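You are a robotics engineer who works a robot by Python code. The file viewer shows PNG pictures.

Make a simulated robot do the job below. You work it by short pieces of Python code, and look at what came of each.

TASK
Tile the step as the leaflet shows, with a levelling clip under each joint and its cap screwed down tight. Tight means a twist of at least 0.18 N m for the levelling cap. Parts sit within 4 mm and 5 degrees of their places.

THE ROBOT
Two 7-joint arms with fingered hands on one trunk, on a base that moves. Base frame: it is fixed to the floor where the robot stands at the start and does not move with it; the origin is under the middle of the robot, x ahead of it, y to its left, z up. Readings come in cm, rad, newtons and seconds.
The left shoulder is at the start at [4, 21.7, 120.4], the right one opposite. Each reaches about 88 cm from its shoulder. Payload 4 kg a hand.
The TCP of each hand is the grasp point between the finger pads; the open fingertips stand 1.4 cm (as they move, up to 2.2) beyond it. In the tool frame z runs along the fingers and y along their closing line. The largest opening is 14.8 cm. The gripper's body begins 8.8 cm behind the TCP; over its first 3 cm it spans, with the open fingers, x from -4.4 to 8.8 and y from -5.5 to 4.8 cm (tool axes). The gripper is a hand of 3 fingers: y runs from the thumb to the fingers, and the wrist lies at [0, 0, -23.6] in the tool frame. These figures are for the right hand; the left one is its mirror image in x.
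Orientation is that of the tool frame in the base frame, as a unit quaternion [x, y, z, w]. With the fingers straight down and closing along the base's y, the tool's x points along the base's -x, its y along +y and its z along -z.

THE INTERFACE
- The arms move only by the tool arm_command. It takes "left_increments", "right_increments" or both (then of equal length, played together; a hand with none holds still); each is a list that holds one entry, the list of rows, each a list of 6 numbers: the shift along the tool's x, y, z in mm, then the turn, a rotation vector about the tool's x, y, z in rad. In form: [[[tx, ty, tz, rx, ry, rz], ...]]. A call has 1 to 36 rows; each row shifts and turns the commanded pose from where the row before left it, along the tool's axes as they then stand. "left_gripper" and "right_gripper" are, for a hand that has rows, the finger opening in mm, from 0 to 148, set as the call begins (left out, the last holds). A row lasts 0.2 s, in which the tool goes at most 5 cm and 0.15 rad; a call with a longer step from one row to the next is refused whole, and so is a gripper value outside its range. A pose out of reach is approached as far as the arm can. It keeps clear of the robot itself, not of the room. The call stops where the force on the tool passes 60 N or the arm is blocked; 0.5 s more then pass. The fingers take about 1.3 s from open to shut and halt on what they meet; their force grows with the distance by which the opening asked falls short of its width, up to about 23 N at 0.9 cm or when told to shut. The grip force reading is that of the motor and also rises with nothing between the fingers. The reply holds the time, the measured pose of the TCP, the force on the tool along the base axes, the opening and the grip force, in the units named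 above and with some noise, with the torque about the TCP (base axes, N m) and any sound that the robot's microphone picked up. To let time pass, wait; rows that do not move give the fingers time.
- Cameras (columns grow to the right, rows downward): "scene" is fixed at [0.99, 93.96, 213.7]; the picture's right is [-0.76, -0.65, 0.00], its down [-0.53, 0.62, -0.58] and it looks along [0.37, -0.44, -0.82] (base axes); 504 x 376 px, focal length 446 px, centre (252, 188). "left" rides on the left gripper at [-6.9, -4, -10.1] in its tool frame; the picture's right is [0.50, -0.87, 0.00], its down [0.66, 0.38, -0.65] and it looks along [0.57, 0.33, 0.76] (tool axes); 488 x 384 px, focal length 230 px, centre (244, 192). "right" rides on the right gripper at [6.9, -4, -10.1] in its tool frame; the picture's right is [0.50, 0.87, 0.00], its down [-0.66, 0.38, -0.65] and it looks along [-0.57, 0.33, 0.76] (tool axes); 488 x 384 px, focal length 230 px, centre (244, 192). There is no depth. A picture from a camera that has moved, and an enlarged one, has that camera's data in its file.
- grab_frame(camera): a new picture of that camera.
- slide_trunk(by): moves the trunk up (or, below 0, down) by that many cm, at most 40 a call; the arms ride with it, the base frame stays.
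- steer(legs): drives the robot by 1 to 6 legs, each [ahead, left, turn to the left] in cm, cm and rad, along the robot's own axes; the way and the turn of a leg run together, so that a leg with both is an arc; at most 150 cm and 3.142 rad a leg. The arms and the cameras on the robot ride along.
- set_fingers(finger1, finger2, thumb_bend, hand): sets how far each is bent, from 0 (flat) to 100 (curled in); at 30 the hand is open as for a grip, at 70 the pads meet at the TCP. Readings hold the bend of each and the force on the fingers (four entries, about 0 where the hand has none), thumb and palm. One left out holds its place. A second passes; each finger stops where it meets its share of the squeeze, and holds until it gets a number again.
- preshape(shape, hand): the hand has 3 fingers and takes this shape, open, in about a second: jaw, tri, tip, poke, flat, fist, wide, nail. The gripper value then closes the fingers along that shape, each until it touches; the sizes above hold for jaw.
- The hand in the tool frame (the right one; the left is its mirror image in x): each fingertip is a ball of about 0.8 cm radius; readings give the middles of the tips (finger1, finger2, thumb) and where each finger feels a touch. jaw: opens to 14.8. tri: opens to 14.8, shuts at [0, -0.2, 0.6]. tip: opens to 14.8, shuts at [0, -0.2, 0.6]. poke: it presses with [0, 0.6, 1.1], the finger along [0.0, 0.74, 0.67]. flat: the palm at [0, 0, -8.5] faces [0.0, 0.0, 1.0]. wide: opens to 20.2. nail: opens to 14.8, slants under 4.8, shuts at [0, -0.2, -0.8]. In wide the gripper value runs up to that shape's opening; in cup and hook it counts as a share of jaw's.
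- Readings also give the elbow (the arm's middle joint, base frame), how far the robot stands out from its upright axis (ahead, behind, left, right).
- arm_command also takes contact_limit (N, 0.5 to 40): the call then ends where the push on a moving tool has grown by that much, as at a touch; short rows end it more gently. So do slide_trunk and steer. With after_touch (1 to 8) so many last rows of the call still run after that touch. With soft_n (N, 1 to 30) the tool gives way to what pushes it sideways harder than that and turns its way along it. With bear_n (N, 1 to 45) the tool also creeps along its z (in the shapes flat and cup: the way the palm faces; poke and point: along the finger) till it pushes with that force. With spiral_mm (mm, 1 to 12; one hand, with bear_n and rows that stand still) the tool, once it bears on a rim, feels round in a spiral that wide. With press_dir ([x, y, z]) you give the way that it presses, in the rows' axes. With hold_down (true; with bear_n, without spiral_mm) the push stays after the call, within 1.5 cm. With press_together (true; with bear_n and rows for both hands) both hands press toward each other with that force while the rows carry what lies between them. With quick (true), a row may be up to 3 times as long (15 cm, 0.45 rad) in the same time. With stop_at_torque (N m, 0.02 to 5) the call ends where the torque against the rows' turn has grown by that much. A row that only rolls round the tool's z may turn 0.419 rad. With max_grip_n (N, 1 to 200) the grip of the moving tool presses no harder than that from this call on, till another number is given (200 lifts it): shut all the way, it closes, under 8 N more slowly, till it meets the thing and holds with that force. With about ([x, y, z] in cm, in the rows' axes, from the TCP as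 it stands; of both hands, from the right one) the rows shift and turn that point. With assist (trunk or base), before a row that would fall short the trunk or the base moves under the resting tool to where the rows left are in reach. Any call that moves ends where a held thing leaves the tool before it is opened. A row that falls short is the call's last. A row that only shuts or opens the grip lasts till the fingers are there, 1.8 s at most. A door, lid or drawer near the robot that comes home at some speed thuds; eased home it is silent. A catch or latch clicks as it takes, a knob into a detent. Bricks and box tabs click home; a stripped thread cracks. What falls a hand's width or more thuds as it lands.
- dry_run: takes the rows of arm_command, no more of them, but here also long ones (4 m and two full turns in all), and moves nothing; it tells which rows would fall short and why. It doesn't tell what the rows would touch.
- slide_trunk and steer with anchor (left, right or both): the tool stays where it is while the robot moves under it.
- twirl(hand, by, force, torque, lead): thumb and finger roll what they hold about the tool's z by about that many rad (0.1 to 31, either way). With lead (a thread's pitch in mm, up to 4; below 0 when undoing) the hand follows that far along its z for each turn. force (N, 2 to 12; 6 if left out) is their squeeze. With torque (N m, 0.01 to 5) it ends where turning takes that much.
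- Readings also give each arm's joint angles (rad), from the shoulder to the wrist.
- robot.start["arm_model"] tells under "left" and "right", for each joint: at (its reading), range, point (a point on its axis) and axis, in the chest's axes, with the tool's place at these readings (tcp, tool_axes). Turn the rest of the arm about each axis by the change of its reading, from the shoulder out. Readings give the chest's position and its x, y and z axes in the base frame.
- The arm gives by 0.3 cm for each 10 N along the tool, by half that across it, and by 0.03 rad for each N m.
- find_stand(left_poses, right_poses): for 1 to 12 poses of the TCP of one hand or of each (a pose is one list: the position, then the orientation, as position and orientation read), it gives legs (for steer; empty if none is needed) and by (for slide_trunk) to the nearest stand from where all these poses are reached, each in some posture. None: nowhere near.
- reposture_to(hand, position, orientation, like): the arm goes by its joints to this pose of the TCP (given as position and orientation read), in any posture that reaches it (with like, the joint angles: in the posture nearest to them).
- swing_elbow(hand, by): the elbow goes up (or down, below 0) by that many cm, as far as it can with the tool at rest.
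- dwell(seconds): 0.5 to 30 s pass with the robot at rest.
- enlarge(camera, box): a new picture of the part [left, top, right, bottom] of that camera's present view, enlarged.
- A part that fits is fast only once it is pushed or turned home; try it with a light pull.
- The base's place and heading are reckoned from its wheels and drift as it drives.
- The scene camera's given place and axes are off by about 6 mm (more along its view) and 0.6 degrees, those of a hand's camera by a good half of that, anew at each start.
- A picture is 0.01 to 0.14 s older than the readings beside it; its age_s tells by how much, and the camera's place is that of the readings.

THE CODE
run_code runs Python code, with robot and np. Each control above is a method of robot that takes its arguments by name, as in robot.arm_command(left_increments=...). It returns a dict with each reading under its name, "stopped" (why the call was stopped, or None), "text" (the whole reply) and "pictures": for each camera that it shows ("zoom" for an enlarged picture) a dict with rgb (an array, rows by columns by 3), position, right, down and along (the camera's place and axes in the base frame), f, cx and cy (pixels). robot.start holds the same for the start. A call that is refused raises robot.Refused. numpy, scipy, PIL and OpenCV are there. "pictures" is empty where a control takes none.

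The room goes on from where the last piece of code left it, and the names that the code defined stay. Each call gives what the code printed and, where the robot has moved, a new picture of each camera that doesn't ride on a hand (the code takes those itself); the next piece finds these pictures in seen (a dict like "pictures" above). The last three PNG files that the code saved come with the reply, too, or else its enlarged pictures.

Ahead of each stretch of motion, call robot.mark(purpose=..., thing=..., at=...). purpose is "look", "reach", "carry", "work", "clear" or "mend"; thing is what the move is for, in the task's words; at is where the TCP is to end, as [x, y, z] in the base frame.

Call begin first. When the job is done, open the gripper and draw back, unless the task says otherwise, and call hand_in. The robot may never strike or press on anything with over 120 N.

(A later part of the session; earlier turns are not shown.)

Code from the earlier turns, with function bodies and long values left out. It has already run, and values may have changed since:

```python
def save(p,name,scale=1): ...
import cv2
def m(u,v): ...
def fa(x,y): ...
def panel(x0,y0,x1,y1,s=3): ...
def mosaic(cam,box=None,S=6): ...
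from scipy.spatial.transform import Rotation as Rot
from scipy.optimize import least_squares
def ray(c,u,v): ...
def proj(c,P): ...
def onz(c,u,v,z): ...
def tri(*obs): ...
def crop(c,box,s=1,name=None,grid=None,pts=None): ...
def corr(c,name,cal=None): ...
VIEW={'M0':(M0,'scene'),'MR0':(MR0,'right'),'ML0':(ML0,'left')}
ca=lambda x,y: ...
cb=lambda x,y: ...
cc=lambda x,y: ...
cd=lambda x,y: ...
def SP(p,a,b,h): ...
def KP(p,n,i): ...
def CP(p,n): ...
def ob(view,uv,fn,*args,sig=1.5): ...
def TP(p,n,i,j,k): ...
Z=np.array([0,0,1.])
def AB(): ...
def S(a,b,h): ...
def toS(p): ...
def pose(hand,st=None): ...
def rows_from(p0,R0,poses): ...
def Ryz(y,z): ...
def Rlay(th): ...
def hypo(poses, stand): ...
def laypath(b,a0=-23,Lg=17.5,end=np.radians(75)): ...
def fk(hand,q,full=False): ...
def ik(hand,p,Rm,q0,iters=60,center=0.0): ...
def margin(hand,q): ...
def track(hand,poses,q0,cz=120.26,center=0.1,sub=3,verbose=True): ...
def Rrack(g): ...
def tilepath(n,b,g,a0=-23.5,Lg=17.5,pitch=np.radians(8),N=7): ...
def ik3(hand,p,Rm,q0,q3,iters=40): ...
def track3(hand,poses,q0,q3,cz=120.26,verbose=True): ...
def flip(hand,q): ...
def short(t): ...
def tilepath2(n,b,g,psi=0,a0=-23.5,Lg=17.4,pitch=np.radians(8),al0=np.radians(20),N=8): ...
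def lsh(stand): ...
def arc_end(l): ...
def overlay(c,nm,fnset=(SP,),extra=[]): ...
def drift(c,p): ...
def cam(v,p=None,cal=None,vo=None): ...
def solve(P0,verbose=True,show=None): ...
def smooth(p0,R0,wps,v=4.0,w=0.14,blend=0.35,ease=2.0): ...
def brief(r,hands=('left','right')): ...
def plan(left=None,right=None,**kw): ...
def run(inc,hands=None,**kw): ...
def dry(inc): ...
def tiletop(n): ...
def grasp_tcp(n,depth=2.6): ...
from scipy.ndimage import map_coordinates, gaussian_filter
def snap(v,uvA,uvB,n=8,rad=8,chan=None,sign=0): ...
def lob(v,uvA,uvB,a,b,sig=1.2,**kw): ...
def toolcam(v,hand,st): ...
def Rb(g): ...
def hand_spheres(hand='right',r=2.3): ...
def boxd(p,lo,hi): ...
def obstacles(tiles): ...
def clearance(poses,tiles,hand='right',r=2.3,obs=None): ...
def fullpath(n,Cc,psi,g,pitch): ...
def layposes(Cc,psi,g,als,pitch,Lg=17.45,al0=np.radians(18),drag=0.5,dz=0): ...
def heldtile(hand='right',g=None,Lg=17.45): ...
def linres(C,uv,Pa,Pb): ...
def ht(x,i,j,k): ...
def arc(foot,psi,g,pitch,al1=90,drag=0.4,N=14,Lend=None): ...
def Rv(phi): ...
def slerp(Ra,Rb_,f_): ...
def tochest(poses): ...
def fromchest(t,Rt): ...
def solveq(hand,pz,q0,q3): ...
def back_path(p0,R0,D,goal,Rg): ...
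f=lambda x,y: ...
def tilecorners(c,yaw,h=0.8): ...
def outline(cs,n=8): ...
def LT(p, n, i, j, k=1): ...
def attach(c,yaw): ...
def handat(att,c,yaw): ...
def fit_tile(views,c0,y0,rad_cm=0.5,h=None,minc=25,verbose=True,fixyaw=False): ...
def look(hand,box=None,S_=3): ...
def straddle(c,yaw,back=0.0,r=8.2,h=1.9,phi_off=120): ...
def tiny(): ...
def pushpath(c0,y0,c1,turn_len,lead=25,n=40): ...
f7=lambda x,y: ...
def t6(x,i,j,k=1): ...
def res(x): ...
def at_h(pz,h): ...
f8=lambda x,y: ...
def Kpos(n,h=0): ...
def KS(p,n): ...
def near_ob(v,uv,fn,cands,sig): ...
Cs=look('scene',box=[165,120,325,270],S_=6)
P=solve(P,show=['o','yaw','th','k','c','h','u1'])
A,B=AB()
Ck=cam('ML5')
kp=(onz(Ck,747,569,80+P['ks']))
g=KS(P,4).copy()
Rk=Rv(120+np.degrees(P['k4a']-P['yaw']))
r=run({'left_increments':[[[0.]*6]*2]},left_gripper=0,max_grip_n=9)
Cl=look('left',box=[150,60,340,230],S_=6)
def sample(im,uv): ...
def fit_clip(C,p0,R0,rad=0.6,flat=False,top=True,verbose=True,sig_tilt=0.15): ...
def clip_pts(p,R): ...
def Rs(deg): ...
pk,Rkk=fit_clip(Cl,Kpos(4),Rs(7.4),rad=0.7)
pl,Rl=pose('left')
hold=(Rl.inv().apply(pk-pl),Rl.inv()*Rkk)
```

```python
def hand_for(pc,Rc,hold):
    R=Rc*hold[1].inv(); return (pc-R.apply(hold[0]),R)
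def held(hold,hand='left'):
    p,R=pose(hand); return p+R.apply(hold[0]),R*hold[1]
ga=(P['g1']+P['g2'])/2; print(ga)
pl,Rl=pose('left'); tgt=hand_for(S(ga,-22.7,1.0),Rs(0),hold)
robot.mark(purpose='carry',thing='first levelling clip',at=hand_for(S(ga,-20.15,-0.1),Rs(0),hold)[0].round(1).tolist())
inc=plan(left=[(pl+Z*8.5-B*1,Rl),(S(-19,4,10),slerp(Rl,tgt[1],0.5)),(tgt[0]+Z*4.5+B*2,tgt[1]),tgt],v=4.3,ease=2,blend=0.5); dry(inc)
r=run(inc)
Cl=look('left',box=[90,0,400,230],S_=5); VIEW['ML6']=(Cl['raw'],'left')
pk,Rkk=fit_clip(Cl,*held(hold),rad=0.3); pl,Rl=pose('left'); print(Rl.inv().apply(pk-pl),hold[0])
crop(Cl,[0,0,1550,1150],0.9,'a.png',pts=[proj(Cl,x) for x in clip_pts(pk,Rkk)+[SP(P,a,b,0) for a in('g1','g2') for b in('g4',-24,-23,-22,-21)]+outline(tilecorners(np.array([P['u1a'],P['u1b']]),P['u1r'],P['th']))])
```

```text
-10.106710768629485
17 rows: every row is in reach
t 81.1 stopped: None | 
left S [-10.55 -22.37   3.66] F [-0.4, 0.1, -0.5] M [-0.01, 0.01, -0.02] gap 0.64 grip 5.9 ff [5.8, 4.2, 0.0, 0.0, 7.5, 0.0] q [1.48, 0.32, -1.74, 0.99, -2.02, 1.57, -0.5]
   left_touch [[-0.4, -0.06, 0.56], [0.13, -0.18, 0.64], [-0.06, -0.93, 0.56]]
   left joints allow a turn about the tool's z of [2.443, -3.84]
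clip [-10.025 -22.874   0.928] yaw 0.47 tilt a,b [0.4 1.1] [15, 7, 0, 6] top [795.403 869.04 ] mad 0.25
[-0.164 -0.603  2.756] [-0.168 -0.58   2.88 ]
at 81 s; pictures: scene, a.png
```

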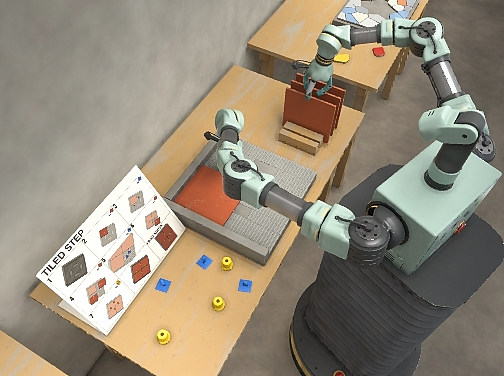

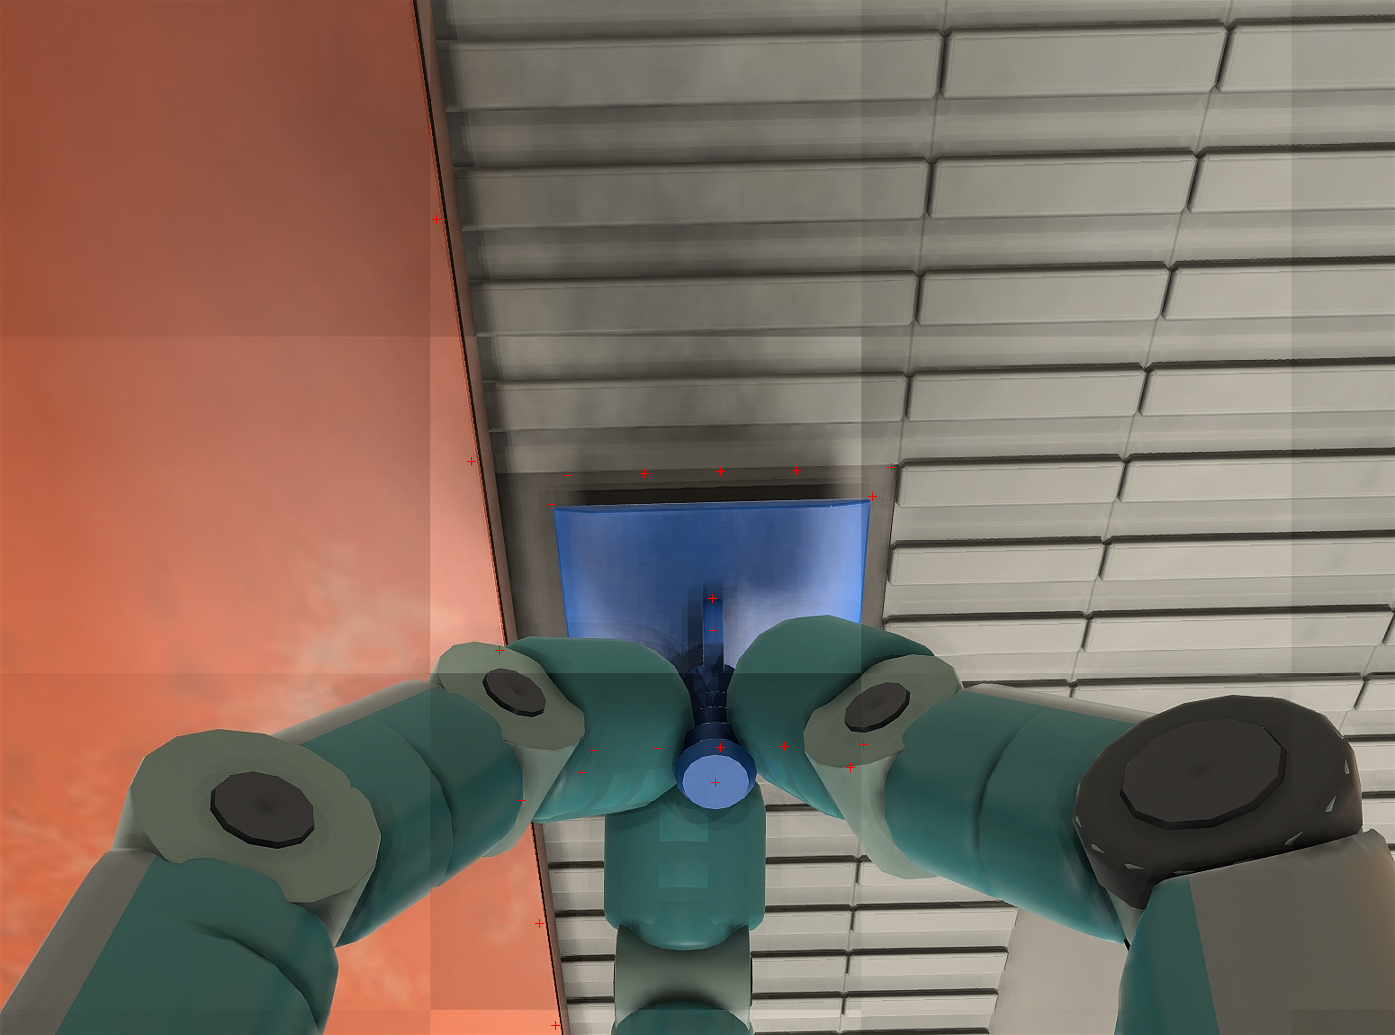

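```python
import inspect
def fit_clip(C,p0,R0,rad=0.6,flat=False,top=True,verbose=True,sig_tilt=0.15,wz=15):
    im=C['rgb'].astype(np.float32); H,W=im.shape[:2]; hw=2.0
    blue=lambda c:(c[...,2]-np.maximum(c[...,0],c[...,1]*0.9))/(c[...,2]+15)
    x=np.zeros(6)
    def X(x,l): return p0+x[:3]+(R0*Rot.from_rotvec(x[3:])).apply(l)
    for rc in (rad,rad/2,0.1):
        obs=[]
        for k in range(4):
            n=np.array([np.cos(k*np.pi/2),np.sin(k*np.pi/2),0]); e=np.array([-n[1],n[0],0])
            seen_=(C['position']-X(x,n*hw))@(X(x,n)-X(x,n*0))>0
            for t in np.arange(-1.75,1.8,0.25):
                hz=0.0 if seen_ else (0.03 if k%2 else (0.2 if abs(t)<1.5 else 0.1))
                ds=np.linspace(-rc-0.1,rc+0.1,101); L=n*(hw+ds[:,None])+e*t+Z*hz
                uv=proj(C,X(x,L))
                if uv.min()<2 or uv[:,0].max()>W-2 or uv[:,1].max()>H-2: continue
                pr=sample(im,uv); b=blue(pr); teal=(pr[:,1]>pr[:,0]*1.12)&(pr[:,1]>pr[:,2]*0.9)
                redd=(pr[:,0]>1.45*pr[:,1])
                if b[:4].min()<0.15 or b[-4:].max()>0.06 or teal[-10:].any() or redd[-6:].any(): continue
                i=np.where(b>0.12)[0].max(); px=np.linalg.norm(uv[1]-uv[0]); w=max(2,int(6/px))
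                d=pr[:,2]-pr[:,0]; lo,hi=max(0,i-w),min(100,i+w); thr=(d[lo]+d[hi])/2
                j=lo+np.where(d[lo:hi]>thr)[0].max() if (d[lo:hi]>thr).any() else i
                obs.append((uv[j]*0.5+uv[j+1]*0.5,k,hz))
        tc=None
        if top:
            c=proj(C,X(x,Z*P['ks'])); rp=0.4*C['f']/np.linalg.norm(X(x,Z*P['ks'])-C['position']); w=int(rp*(1.6+rc/0.4))
            l,t_=max(0,int(c[0])-w),max(0,int(c[1])-w); sub=im[t_:t_+2*w,l:l+2*w]
            if sub.size:
                bl=(blue(sub)>0.1); br=sub[...,1]*bl; best=None
                for thr in np.linspace(0.55,0.92,8)*br.max():
                    nl,lab,st_,cen=cv2.connectedComponentsWithStats(cv2.morphologyEx((br>thr).astype(np.uint8),cv2.MORPH_OPEN,np.ones((3,3))))
                    for j in range(1,nl):
                        ar=st_[j,4]; fill=ar/(np.pi/4*st_[j,2]*st_[j,3]); ex=np.pi*rp*rp*0.78
                        sc=abs(np.log(ar/ex))+3*abs(fill-1)+abs(np.log(st_[j,2]/st_[j,3]/1.2))*0.5
                        if best is None or sc<best[0]: best=(sc,cen[j]+[l+0.5,t_+0.5])
                if best and best[0]<0.55: tc=best[1]
        def res(x):
            r=[]
            for uv,k,hz in obs:
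                n=np.array([np.cos(k*np.pi/2),np.sin(k*np.pi/2),0]); e=np.array([-n[1],n[0],0])
                r.append(linres(C,uv[None],X(x,n*hw-e+Z*hz),X(x,n*hw+e+Z*hz))[0])
            if tc is not None: r+=list(3*(proj(C,X(x,Z*P['ks']))-tc))
            r+=list(x[:2]*0.3)+[x[2]*(300 if flat else wz),x[3]*(3000 if flat else 1/sig_tilt),x[4]*(3000 if flat else 1/sig_tilt),x[5]]
            return np.array(r)
        so=least_squares(res,x); x=so.x
        bad=np.abs(so.fun[:len(obs)])>max(2.5,4*np.median(np.abs(so.fun[:len(obs)]))) if obs else np.array([])
        if bad.any(): obs=[o for o,b_ in zip(obs,bad) if not b_]; so=least_squares(res,x); x=so.x
    p,R=p0+x[:3],R0*Rot.from_rotvec(x[3:])
    if verbose:
        ks=[o[1] for o in obs]; ex=R.apply([1,0,0]); ez=R.apply([0,0,1])
        print('clip',toS(p).round(3),'yaw %.2f'%np.degrees(np.arctan2(ex@B,ex@A)),'tilt a,b',np.degrees([ez@A,ez@B]).round(1),[ks.count(k) for k in range(4)],'top',tc,'mad %.2f'%np.median(np.abs(so.fun[:len(obs)])))
    return p,R
hold=(np.array([-0.15,-0.58,3.12]),hold[1])
for wz in (1,15,100):
    pk,Rkk=fit_clip(Cl,*held(hold),rad=0.3,wz=wz); print(Rl.inv().apply(pk-pl))
f9=lambda x,y:(x/0.9,y/0.9)
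for h in (0,0.1): print([toS(onz(Cl,*uv,P['oz']+h)).round(2) for uv in snap(Cl,f9(520,473),f9(890,463),n=3,rad=5)])
print(fit_tile([Cl],(-10,-10),0))
tiny()
```

```text
clip [-10.089 -22.878   0.804] yaw 0.42 tilt a,b [0.  1.1] [15, 7, 0, 6] top [795.403 869.04 ] mad 0.18
[-0.104 -0.571  2.878]
clip [-10.097 -22.877   0.773] yaw 0.40 tilt a,b [-0.2  1.1] [15, 7, 0, 6] top [795.403 869.04 ] mad 0.21
[-0.097 -0.566  2.909]
clip [-10.14  -22.878   0.596] yaw 0.35 tilt a,b [-1.6  1. ] [15, 7, 0, 6] top [795.403 869.04 ] mad 0.87
[-0.056 -0.54   3.085]
[array([ -7.93, -21.18,   0.  ]), array([ -7.92, -22.8 ,   0.  ]), array([ -7.93, -24.42,   0.  ])]
[array([ -7.89, -21.19,   0.1 ]), array([ -7.89, -22.8 ,   0.1 ]), array([ -7.89, -24.4 ,   0.1 ])]
tile [-10.    -10.009] yaw -0.73 {2: (14, 0.001)} mad 0.029
(array([-10.   , -10.009]), np.float64(-0.012824643567053599))
at 81 s; pictures: t.png
```

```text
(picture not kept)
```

```python
pl,Rl=pose('left'); Rn=Rot.from_rotvec(-Z*np.radians(0.5))*Rl
r=run(plan(left=[(pl+B*0.17+A*0.02-Z*0.3,Rn),(pl+B*0.17+A*0.02-Z*1.3,Rn)],v=0.2,ease=0),contact_limit=2)
Cl=look('left',box=[90,0,400,230],S_=5)
pk,Rkk=fit_clip(Cl,*held(hold),rad=0.3,wz=15); pl,Rl=pose('left'); print(Rl.inv().apply(pk-pl),hold[0])
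crop(Cl,[300,300,1250,1000],1.2,'a.png',pts=[proj(Cl,x) for x in clip_pts(pk,Rkk)+[SP(P,a,b,0) for a in('g1','g2') for b in('g4',-24,-23,-22,-21)]])
```

```text
t 83.3 stopped: stopped in row 7 (left hand): the force on the tool changed by as much as was asked; the commanded pose now lies on the row's line, as far along as the tool got | 
left S [-10.58 -21.88   2.82] F [0.6, 0.1, 0.4] M [-0.02, 0.0, 0.01] gap 0.71 grip 8.7 ff [7.5, 5.3, 0.0, 0.0, 9.4, 0.0] q [1.46, 0.33, -1.74, 1.0, -2.02, 1.56, -0.49]
   left_touch [[-0.3, -0.12, 0.59], [0.2, -0.28, 0.67], [-0.09, -1.05, 0.51]]
   left joints allow a turn about the tool's z of [2.443, -3.84]
   stopped in row 7 (left hand) the force on the tool changed by as much as was asked; the commanded pose now lies on the row's line, as far along as the tool got
clip [-10.15  -22.424  -0.072] yaw 1.67 tilt a,b [1.5 0. ] [15, 6, 0, 6] top [797.107 871.029] mad 0.42
[-0.061 -0.602  2.913] [-0.15 -0.58  3.12]
at 83 s; pictures: scene, a.png
```

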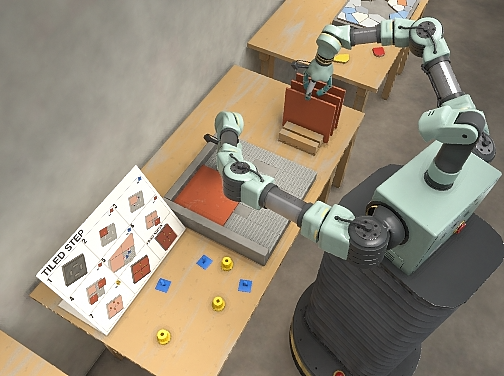

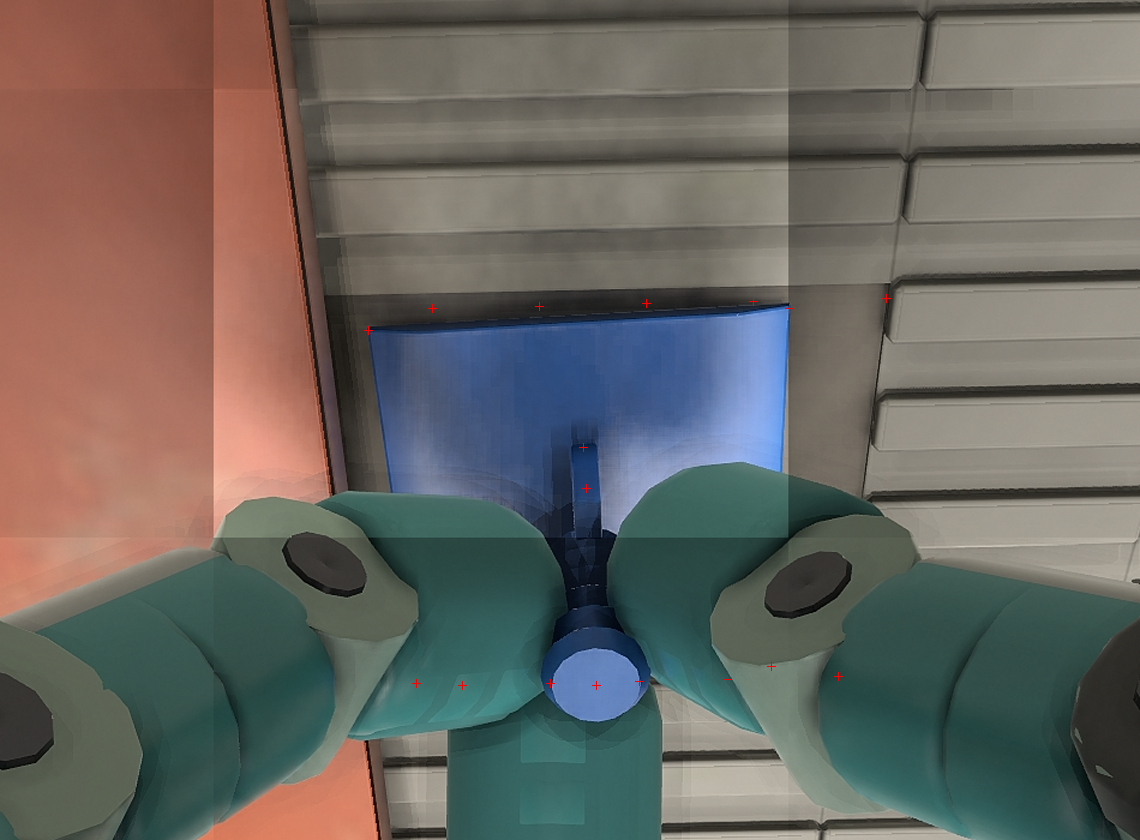

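```python
pl,Rl=pose('left'); Rn=Rot.from_rotvec(-Z*np.radians(1.2))*Rl
r=run(plan(left=[(pl+B*0.3+A*0.1-Z*0.02,Rn),(pl+B*2.6+A*0.1-Z*0.05,Rn)],v=0.25,ease=0),contact_limit=3)
Cl=look('left',box=[90,0,400,230],S_=5)
pk,Rkk=fit_clip(Cl,*held(hold),rad=0.3,wz=15); pl,Rl=pose('left'); print(Rl.inv().apply(pk-pl),hold[0])
crop(Cl,[300,300,1250,1000],1.2,'a.png',pts=[proj(Cl,x) for x in clip_pts(pk,Rkk)+[SP(P,a,b,0) for a in('g1','g2') for b in('g4',-24,-23,-22,-21)]])
```

```text
t 86.3 stopped: stopped in row 11 (left hand): the force on the tool changed by as much as was asked; the commanded pose now lies on the row's line, as far along as the tool got | 
left S [-10.38 -19.73   2.81] F [0.7, -1.4, 1.8] M [0.0, -0.02, 0.0] gap 0.66 grip 8.8 ff [8.2, 5.4, 0.1, 0.0, 11.3, 0.0] q [1.47, 0.39, -1.75, 1.05, -2.02, 1.55, -0.52]
   left_touch [[-0.35, -0.19, 0.52], [0.35, -0.19, 0.72], [-0.08, -0.99, 0.52]]
   left joints allow a turn about the tool's z of [2.443, -3.84]
   stopped in row 11 (left hand) the force on the tool changed by as much as was asked; the commanded pose now lies on the row's line, as far along as the tool got
clip [-10.102 -20.21   -0.286] yaw 0.05 tilt a,b [-0.1  0.6] [8, 0, 0, 6] top [799.487 868.426] mad 0.36
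[ 0.031 -0.452  3.112] [-0.15 -0.58  3.12]
at 86 s; pictures: scene, a.png
```

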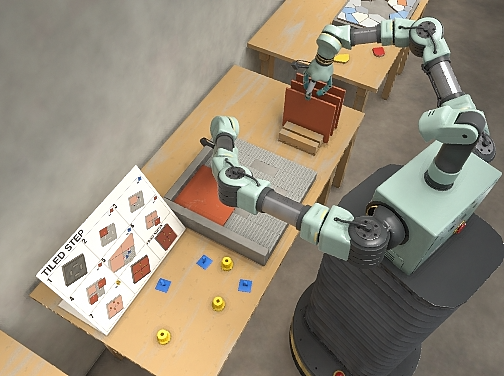

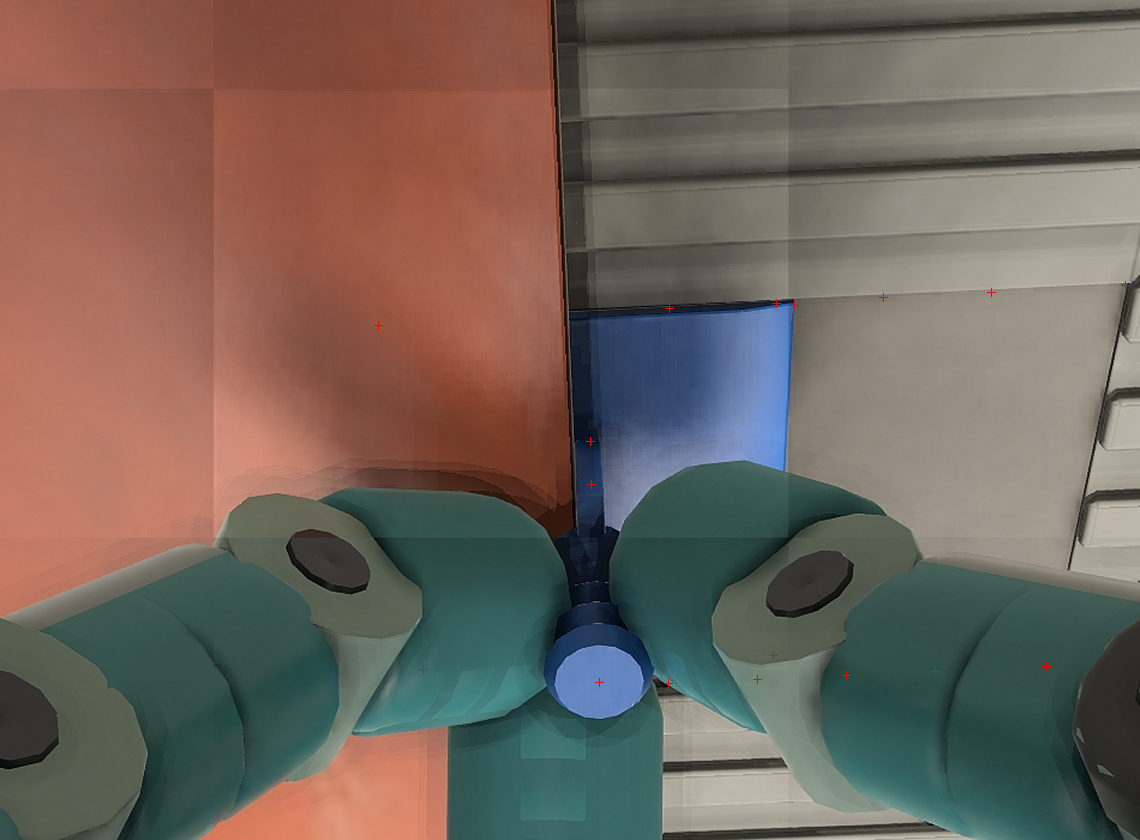

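```python
clip1=toS(pk)
def fetch_clip(n,phi,via,gap=34):
    pl,Rl=pose('left'); g=KS(P,n).copy(); g[2]=80+3.0; Rk=Rv(phi)
    wps=[(pl+Z*5.5,Rl)]+[(v,slerp(Rl,Rk,(i+1)/(len(via)+1))) for i,v in enumerate(via)]+[(g+Z*7,Rk),(g,Rk)]
    inc=plan(left=wps,v=4.0,ease=3,blend=0.45); inc['left_increments'][0]=[[0.]*6]*3+inc['left_increments'][0]
    t=robot.dry_run(**inc)['text']; print(len(inc['left_increments'][0]),short(t))
    if 'every row' not in t: return None
    robot.mark(purpose='reach',thing='next levelling clip',at=g.round(1).tolist())
    r=run(inc,left_gripper=gap); print(pose('left')[0]-g,r['left_fingertips']); return g
g=fetch_clip(2,210+np.degrees(P['k2a']-P['yaw']),[S(-15,-6,9.5),S(-19,6,8.5)])
Cl=look('left',box=[90,0,400,230],S_=4); VIEW['ML7']=(Cl['raw'],'left')
pk,Rkk=fit_clip(Cl,Kpos(2),Rs(np.degrees(P['k2a']-P['yaw'])+90),rad=0.4,wz=5); print(toS(Kpos(2)))
crop(Cl,[0,0,1240,920],0.8,'a.png',pts=[proj(Cl,x) for x in clip_pts(Kpos(2),Rs(np.degrees(P['k2a']-P['yaw'])+90))])
save(robot.enlarge(camera='scene',box=[190,140,270,200])['pictures']['zoom'],'b.png',1.5)
```

```text
20 every row is in reach
t 92.2 stopped: None | 
left S [-20.13  11.19  -1.57] F [-0.6, -0.3, 0.3] M [-0.01, -0.03, 0.02] gap 3.46 grip 0.0 ff [0.0, 0.0, 0.0, 0.1, 0.1, 0.0] q [1.27, 1.21, -1.66, 1.73, -2.17, 1.44, 0.89]
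   left joints allow a turn about the tool's z of [4.014, -2.269]
[ 0.105  0.077 -0.19 ] [[-2.19, 1.31, 0.52], [2.26, 1.21, 0.56], [-0.03, -2.47, 0.59]]
clip [-20.184  11.015  -4.272] yaw 82.50 tilt a,b [-0.2  0.7] [15, 6, 10, 5] top [605.594 727.997] mad 0.83
[-20.247  11.139  -4.381]
at 92 s; pictures: scene, a.png, b.png
```

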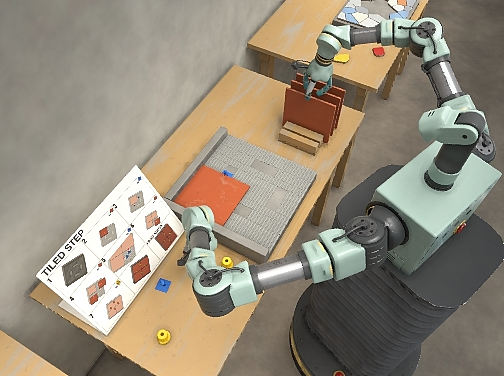

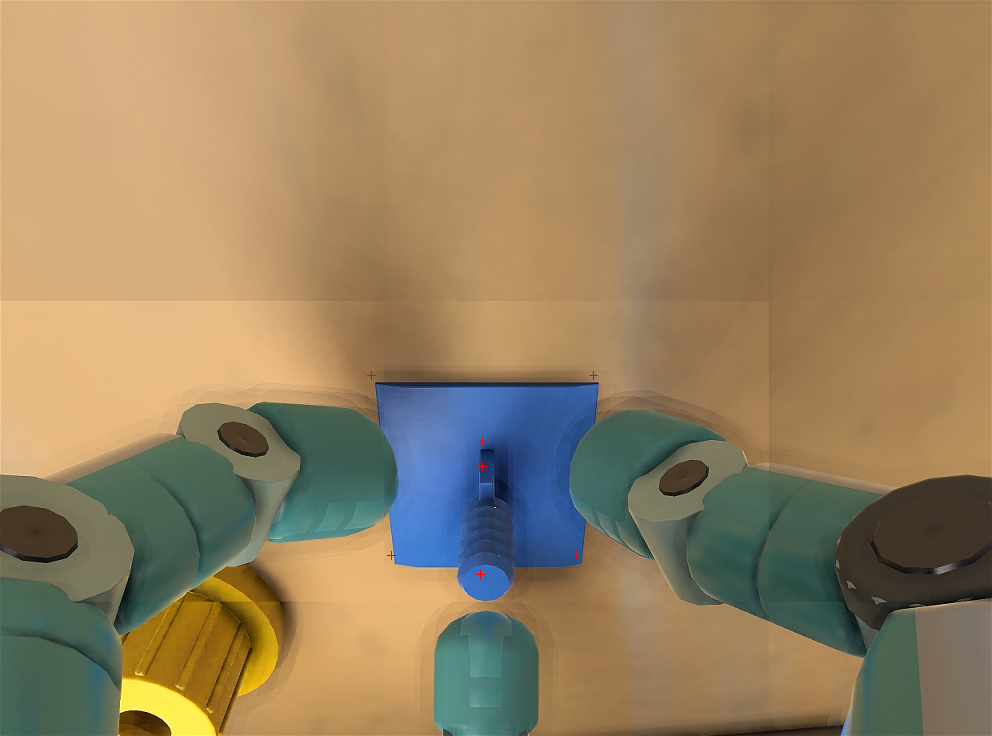

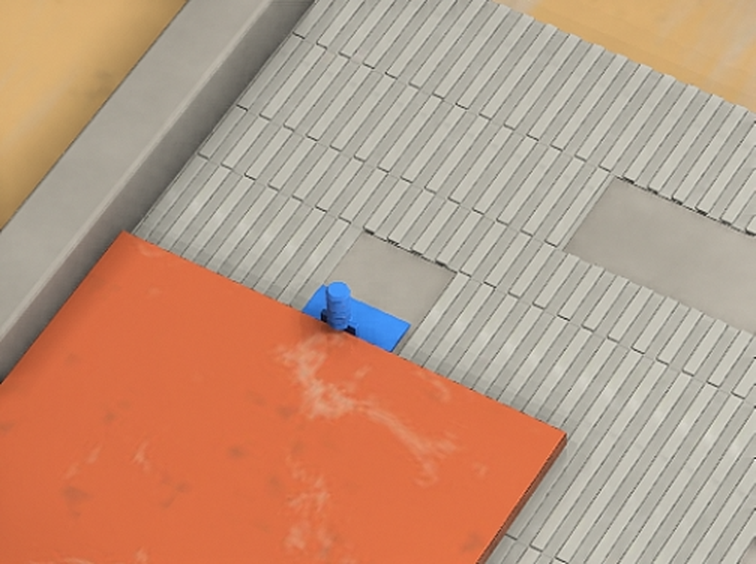

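```python
for uv in [(375,382),(599,382),(582,563),(395,563)]: near_ob('ML7',f8(*uv),KP,[(2,k) for k in range(4)],1.5)
ob('ML7',(605.6,728.0),KS,2,sig=1)
P=solve(P,show=['o','yaw','th','k2','ks','h']); A,B=AB()
def grip_clip(n,web):
    pl,Rl=pose('left'); dz=80+3.08-pl[2]
    r=run({'left_increments':[[[0,0,float(-dz*10),0,0,0],[0.]*6,[0.]*6]]},left_gripper=0,max_grip_n=9)
    Cl=look('left',box=[150,60,340,230],S_=6); pl,Rl=pose('left'); p0=pl+Rl.apply([0,-0.3,0]); p0[2]=80
    pk,Rkk=fit_clip(Cl,p0,Rs(web),rad=0.7,wz=40); hold=(Rl.inv().apply(pk-pl),Rl.inv()*Rkk); print(hold[0],pl[2]-80)
    crop(Cl,[0,0,1140,1020],0.5,'a.png',pts=[proj(Cl,x) for x in clip_pts(pk,Rkk)]); return hold
hold=grip_clip(2,np.degrees(P['k2a']-P['yaw'])+90)
```

```text
ox 76.386±0.05; oy 46.589±0.06; oz 84.395±0.09; yaw 0.195±0.00; hw 3.035±0.06; hb 4.358±0.04; k2x 54.363±0.04; k2y 53.594±0.04; k2a 0.064±0.00; th 1.011±0.05; ks 3.312±0.02
scene [-0.0982, 0.167, -0.5812, 0.0072, 0.0081, -0.005] ± [0.218 0.232 0.138 0.001 0.001 0.001]
left [0.2814, 0.2966, 0.4744, 0.0007, -0.0049, -0.0053] ± [0.047 0.069 0.065 0.001 0.001 0.001]
right [0.0002, 0.0221, -0.5877, -0.0052, -0.0058, 0.0013] ± [0.034 0.071 0.073 0.001 0.001 0.001]
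rms 0.5850597452123963
t 93.4 stopped: None | 
left S [-20.35  11.23  -1.18] F [-0.8, -0.6, -0.3] M [0.02, 0.01, -0.02] gap 0.59 grip 0.1 ff [0.5, 0.3, 0.0, 0.0, 0.5, 0.0] q [1.27, 1.21, -1.66, 1.74, -2.17, 1.45, 0.89]
   left_mean force [0.11, -0.13, -0.14]
   left_touch [[-0.35, 0.35, 0.64], [0.4, 0.48, 0.6], [-0.08, -0.31, 0.57]]
   right_mean force [-0.07, -0.16, -0.23]
   left joints allow a turn about the tool's z of [4.014, -2.269]
clip [-20.26   11.034  -4.382] yaw 82.51 tilt a,b [-0.2 -0.4] [15, 4, 2, 5] top None mad 0.15
[0.217 0.006 3.206] 3.219999999999999
at 93 s; pictures: scene, a.png
```

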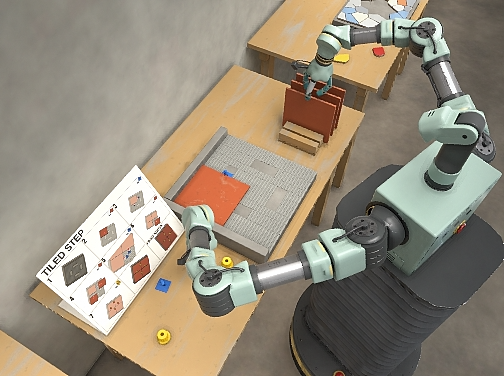

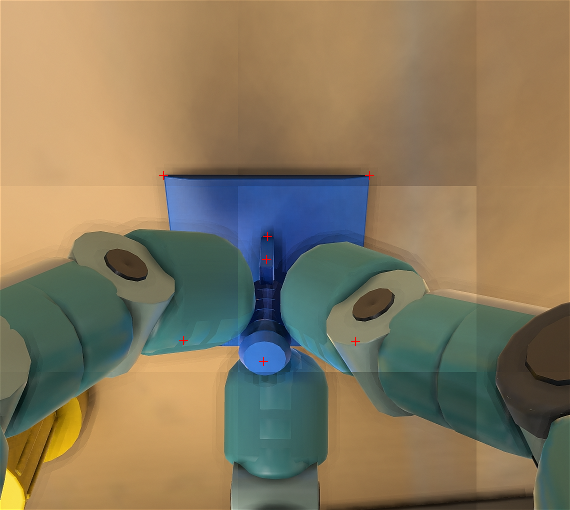

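```python
r=run({'left_increments':[[[0.]*6]]},left_gripper=0,max_grip_n=9)
def measure_hold(web):
    Cl=look('left',box=[150,60,340,230],S_=6); pl,Rl=pose('left'); p0=pl+Rl.apply([0,-0.3,0]); p0[2]=80.03
    pk,Rkk=fit_clip(Cl,p0,Rs(web),rad=0.7,wz=40); hold=(Rl.inv().apply(pk-pl),Rl.inv()*Rkk); print(hold[0],pl[2]-80)
    crop(Cl,[0,0,1140,1020],0.5,'a.png',pts=[proj(Cl,x) for x in clip_pts(pk,Rkk)]); return hold
hold=measure_hold(82.5)
```

```text
t 94.2 stopped: None | 
left S [-20.35  11.24  -1.18] F [0.3, 0.1, 0.0] M [0.02, -0.02, -0.02] gap 0.44 grip 9.2 ff [8.1, 8.2, 0.0, 0.0, 7.7, 0.0] q [1.27, 1.21, -1.66, 1.74, -2.17, 1.45, 0.89]
   left_mean force [0.08, 0.12, 0.53]
   left_touch [[-0.38, 0.3, 0.59], [0.38, 0.46, 0.61], [-0.01, -0.24, 0.43]]
   right_mean force [0.05, 0.11, -0.05]
   left joints allow a turn about the tool's z of [4.014, -2.269]
clip [-20.302  11.031  -4.312] yaw 82.43 tilt a,b [-0.2 -0.1] [14, 5, 1, 6] top None mad 0.25
[0.218 0.043 3.136] 3.219999999999999
at 94 s; pictures: scene, a.png
```

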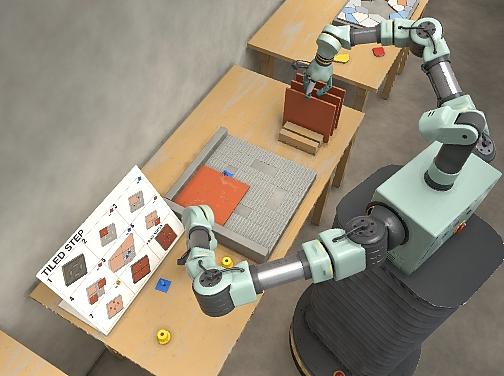

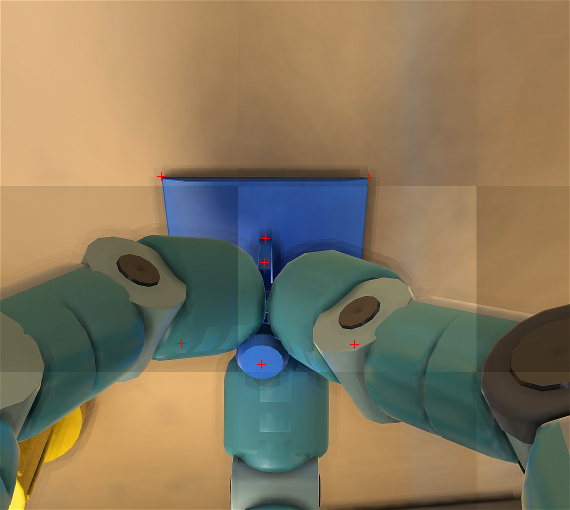

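```python
def find_top(C,X):
    im=C['rgb'].astype(np.float32); c=proj(C,X); rp=0.4*C['f']/np.linalg.norm(X-C['position']); w=int(rp*2.6)
    l,t_=max(0,int(c[0])-w),max(0,int(c[1])-w); sub=cv2.GaussianBlur(np.ascontiguousarray(im[t_:t_+2*w,l:l+2*w]),(0,0),1.2); best=None
    for dx in (-0.9,-0.45,0,0.45,0.9):
      for dy in (-0.9,-0.45,0,0.45,0.9):
        sx,sy=int(c[0]-l+dx*rp),int(c[1]-t_+dy*rp)
        if not(0<=sx<sub.shape[1] and 0<=sy<sub.shape[0]): continue
        col=sub[sy,sx]
        if col[2]<col[0]*1.15 or col[2]<col[1]*1.1: continue
        for tol in (7,12,18):
            m=(np.abs(sub-col).max(2)<tol).astype(np.uint8); m=cv2.morphologyEx(m,cv2.MORPH_OPEN,np.ones((5,5)))
            nl,lab,st_,cen=cv2.connectedComponentsWithStats(m); j=lab[sy,sx]
            if j==0: continue
            ar=st_[j,4]; fill=ar/(np.pi/4*st_[j,2]*st_[j,3]); ex=np.pi*rp*rp*0.95
            sc=abs(np.log(ar/ex))+4*abs(fill-1)+abs(np.log(st_[j,2]/st_[j,3]/1.15))
            if best is None or sc<best[0]: best=(sc,cen[j]+[l+0.5,t_+0.5],ar/ex)
    return best[1] if best and best[0]<0.7 else None
def fit_clip(C,p0,R0,rad=0.6,flat=False,verbose=True,sig_tilt=0.15,wz=15,tcm=None):
    im=C['rgb'].astype(np.float32); H,W=im.shape[:2]; hw=2.0
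    blue=lambda c:(c[...,2]-np.maximum(c[...,0],c[...,1]*0.9))/(c[...,2]+15)
    x=np.zeros(6); tc=tcm
    def X(x,l): return p0+x[:3]+(R0*Rot.from_rotvec(x[3:])).apply(l)
    for rc in (rad,rad/2,0.1):
        obs=[]
        for k in range(4):
            n=np.array([np.cos(k*np.pi/2),np.sin(k*np.pi/2),0]); e=np.array([-n[1],n[0],0])
            seen_=(C['position']-X(x,n*hw))@(X(x,n)-X(x,n*0))>0
            for t in np.arange(-1.75,1.8,0.25):
                hz=0.0 if seen_ else (0.03 if k%2 else (0.2 if abs(t)<1.5 else 0.1))
                ds=np.linspace(-rc-0.1,rc+0.1,101); L=n*(hw+ds[:,None])+e*t+Z*hz
                uv=proj(C,X(x,L))
                if uv.min()<2 or uv[:,0].max()>W-2 or uv[:,1].max()>H-2: continue
                pr=sample(im,uv); b=blue(pr); teal=(pr[:,1]>pr[:,0]*1.12)&(pr[:,1]>pr[:,2]*0.9)
                redd=(pr[:,0]>1.45*pr[:,1])
                if b[:4].min()<0.15 or b[-4:].max()>0.06 or teal[-10:].any() or redd[-6:].any(): continue
                i=np.where(b>0.12)[0].max(); px=np.linalg.norm(uv[1]-uv[0]); w=max(2,int(6/px))
                d=pr[:,2]-pr[:,0]; lo,hi=max(0,i-w),min(100,i+w); thr=(d[lo]+d[hi])/2
                j=lo+np.where(d[lo:hi]>thr)[0].max() if (d[lo:hi]>thr).any() else i
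                obs.append((uv[j]*0.5+uv[j+1]*0.5,k,hz))
        if tc is None: tc=find_top(C,X(x,Z*P['ks']))
        def res(x):
            r=[]
            for uv,k,hz in obs:
                n=np.array([np.cos(k*np.pi/2),np.sin(k*np.pi/2),0]); e=np.array([-n[1],n[0],0])
                r.append(linres(C,uv[None],X(x,n*hw-e+Z*hz),X(x,n*hw+e+Z*hz))[0])
            if tc is not None: r+=list(3*(proj(C,X(x,Z*P['ks']))-tc))
            r+=list(x[:2]*0.3)+[x[2]*(300 if flat else wz),x[3]*(3000 if flat else 1/sig_tilt),x[4]*(3000 if flat else 1/sig_tilt),x[5]]
            return np.array(r)
        so=least_squares(res,x); x=so.x
        bad=np.abs(so.fun[:len(obs)])>max(2.5,4*np.median(np.abs(so.fun[:len(obs)]))) if obs else np.array([])
        if bad.any(): obs=[o for o,b_ in zip(obs,bad) if not b_]; so=least_squares(res,x); x=so.x
    p,R=p0+x[:3],R0*Rot.from_rotvec(x[3:])
    if verbose:
        ks=[o[1] for o in obs]; ex=R.apply([1,0,0]); ez=R.apply([0,0,1])
        print('clip',toS(p).round(3),'yaw %.2f'%np.degrees(np.arctan2(ex@B,ex@A)),'tilt a,b',np.degrees([ez@A,ez@B]).round(1),[ks.count(k) for k in range(4)],'top',tc,'mad %.2f'%np.median(np.abs(so.fun[:len(obs)])))
    return p,R
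hold=measure_hold(82.5)
def carry_clip(ab,web,via,final):
    pl,Rl=pose('left'); tgt=hand_for(S(ab[0],ab[1],0.9),Rs(web),hold)
    wps=[(pl+Z*9.5,Rl)]+[(v,slerp(Rl,tgt[1],(i+1)/(len(via)+1))) for i,v in enumerate(via)]+[(tgt[0]+Z*5,tgt[1]),tgt]
    inc=plan(left=wps,v=4.0,ease=2,blend=0.45); t=robot.dry_run(**inc)['text']; print(len(inc['left_increments'][0]),short(t))
    if 'every row' not in t: return
    robot.mark(purpose='carry',thing='levelling clip',at=hand_for(S(final[0],final[1],-0.2),Rs(web),hold)[0].round(1).tolist())
    run(inc)
def see_clip(rec,name='a.png',wz=20):
    Cl=look('left',box=[90,0,400,230],S_=5)
    pk,Rkk=fit_clip(Cl,*held(hold),rad=0.3,wz=wz); pl,Rl=pose('left'); print('in hand',Rl.inv().apply(pk-pl),hold[0])
    crop(Cl,[250,250,1300,1000],1.1,name,pts=[proj(Cl,x) for x in clip_pts(pk,Rkk)+rec]); return Cl,pk,Rkk
rec2=[SP(P,a,b,0) for b in('g1','g2') for a in('g4',-24,-23,-22,-21)]
carry_clip((-22.7,ga),90,[S(-21,1.5,9)],(-20.15,ga))
Cl,pk,Rkk=see_clip(rec2)
```

```text
clip [-20.303  11.033  -4.312] yaw 82.40 tilt a,b [-0.2 -0.3] [14, 5, 1, 6] top None mad 0.29
[0.216 0.043 3.136] 3.219999999999999
11 every row is in reach
t 96.9 stopped: None | 
left S [-22.74  -9.99   4.15] F [-0.1, 0.8, -0.2] M [-0.02, 0.01, -0.01] gap 0.52 grip 8.7 ff [8.2, 8.7, 0.0, 0.0, 7.0, 0.0] q [1.4, 0.79, -1.58, 1.83, -2.27, 1.77, 1.38]
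   left_touch [[-0.42, 0.38, 0.44], [0.47, 0.36, 0.44], [0.01, -0.34, 0.48]]
   left joints allow a turn about the tool's z of [4.538, -2.094]
clip [-22.756 -10.127   1.136] yaw 90.58 tilt a,b [-1.1  1. ] [15, 4, 0, 6] top [735.747 903.913] mad 0.21
in hand [0.11  0.06  3.019] [0.216 0.043 3.136]
at 97 s; pictures: scene, a.png
```

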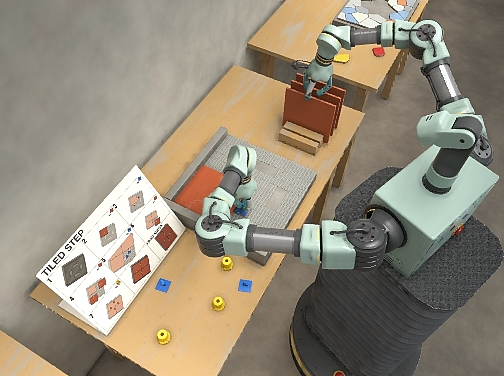

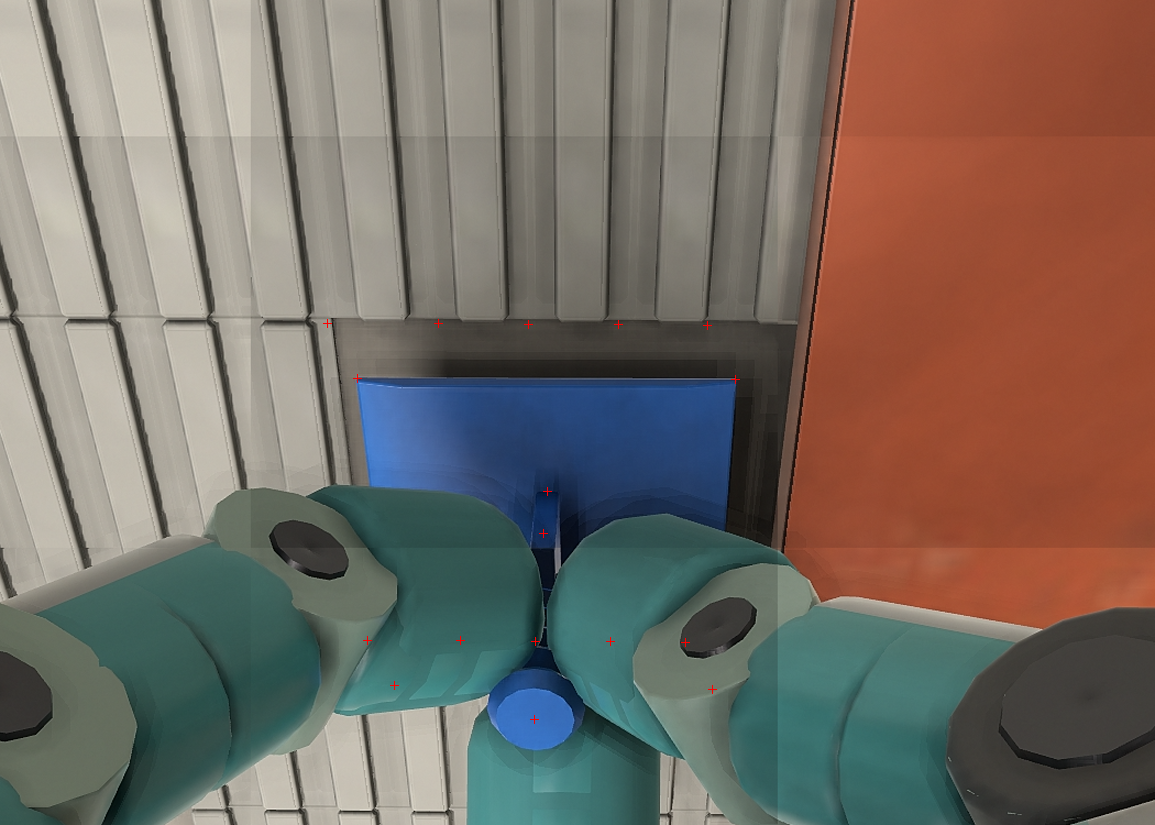

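```python
def lower_clip(da,db,dyaw,depth):
    pl,Rl=pose('left'); Rn=Rot.from_rotvec(Z*np.radians(dyaw))*Rl; q=pl+A*da+B*db
    return run(plan(left=[(q-Z*0.4,Rn),(q-Z*depth,Rn)],v=0.2,ease=0),contact_limit=2)
r=lower_clip(0.08,0.1,-0.5,1.8)
Cl,pk,Rkk=see_clip(rec2)
```

```text
t 99.5 stopped: stopped in row 10 (left hand): the force on the tool changed by as much as was asked; the commanded pose now lies on the row's line, as far along as the tool got | 
left S [-22.79  -9.91   2.92] F [-0.6, 0.2, 0.0] M [0.0, -0.03, 0.0] gap 0.65 grip 9.4 ff [9.0, 8.8, 0.1, 0.0, 6.7, 0.0] q [1.37, 0.79, -1.59, 1.83, -2.28, 1.74, 1.38]
   left_touch [[-0.34, 0.35, 0.51], [0.38, 0.3, 0.43], [0.03, -0.31, 0.45]]
   left joints allow a turn about the tool's z of [4.538, -2.094]
   stopped in row 10 (left hand) the force on the tool changed by as much as was asked; the commanded pose now lies on the row's line, as far along as the tool got
clip [-22.787 -10.145  -0.041] yaw 89.75 tilt a,b [-0.   1.6] [15, 4, 0, 6] top [739.193 908.078] mad 0.72
in hand [0.195 0.092 2.967] [0.216 0.043 3.136]
at 99 s; pictures: scene, a.png
```

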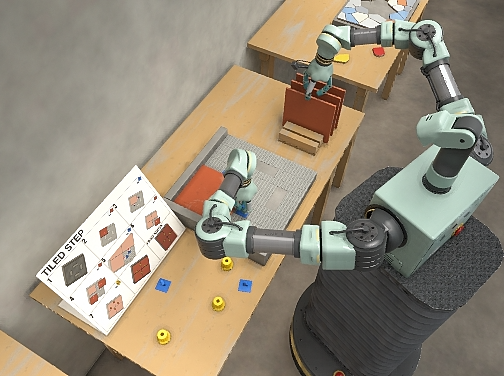

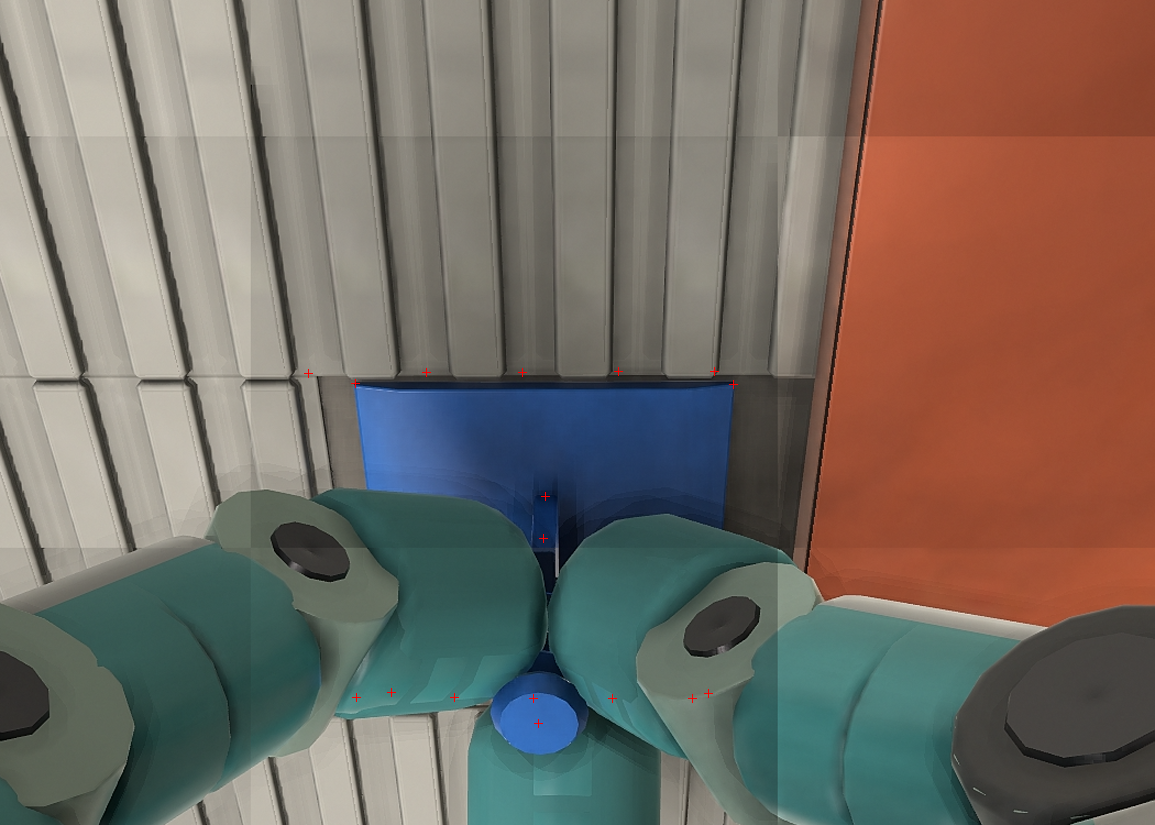

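```python
def slide_clip(u,L,side=0,dyaw=0,dz=-0.08):
    pl,Rl=pose('left'); Rn=Rot.from_rotvec(Z*np.radians(dyaw))*Rl
    return run(plan(left=[(pl+u*0.3+side+Z*dz*0.7,Rn),(pl+u*L+side+Z*dz,Rn)],v=0.25,ease=0),contact_limit=3)
r=slide_clip(A,3.0)
Cl,pk,Rkk=see_clip(rec2,wz=60)
```

```text
t 102.1 stopped: stopped in row 11 (left hand): the force on the tool changed by as much as was asked; the commanded pose now lies on the row's line, as far along as the tool got | 
left S [-20.7   -9.98   2.8 ] F [1.0, 0.1, 2.5] M [0.03, -0.03, 0.01] gap 0.66 grip 9.0 ff [8.9, 9.0, 0.0, 0.0, 7.3, 0.1] q [1.38, 0.77, -1.59, 1.74, -2.26, 1.73, 1.32]
   left_touch [[-0.38, 0.31, 0.48], [0.41, 0.29, 0.54], [0.03, -0.33, 0.57]]
   left joints allow a turn about the tool's z of [4.538, -2.094]
   stopped in row 11 (left hand) the force on the tool changed by as much as was asked; the commanded pose now lies on the row's line, as far along as the tool got
clip [-20.733 -10.237  -0.33 ] yaw 89.67 tilt a,b [ 0.4 -0.9] [10, 4, 0, 0] top [738.859 909.676] mad 0.19
in hand [0.192 0.143 3.136] [0.216 0.043 3.136]
at 102 s; pictures: scene, a.png
```

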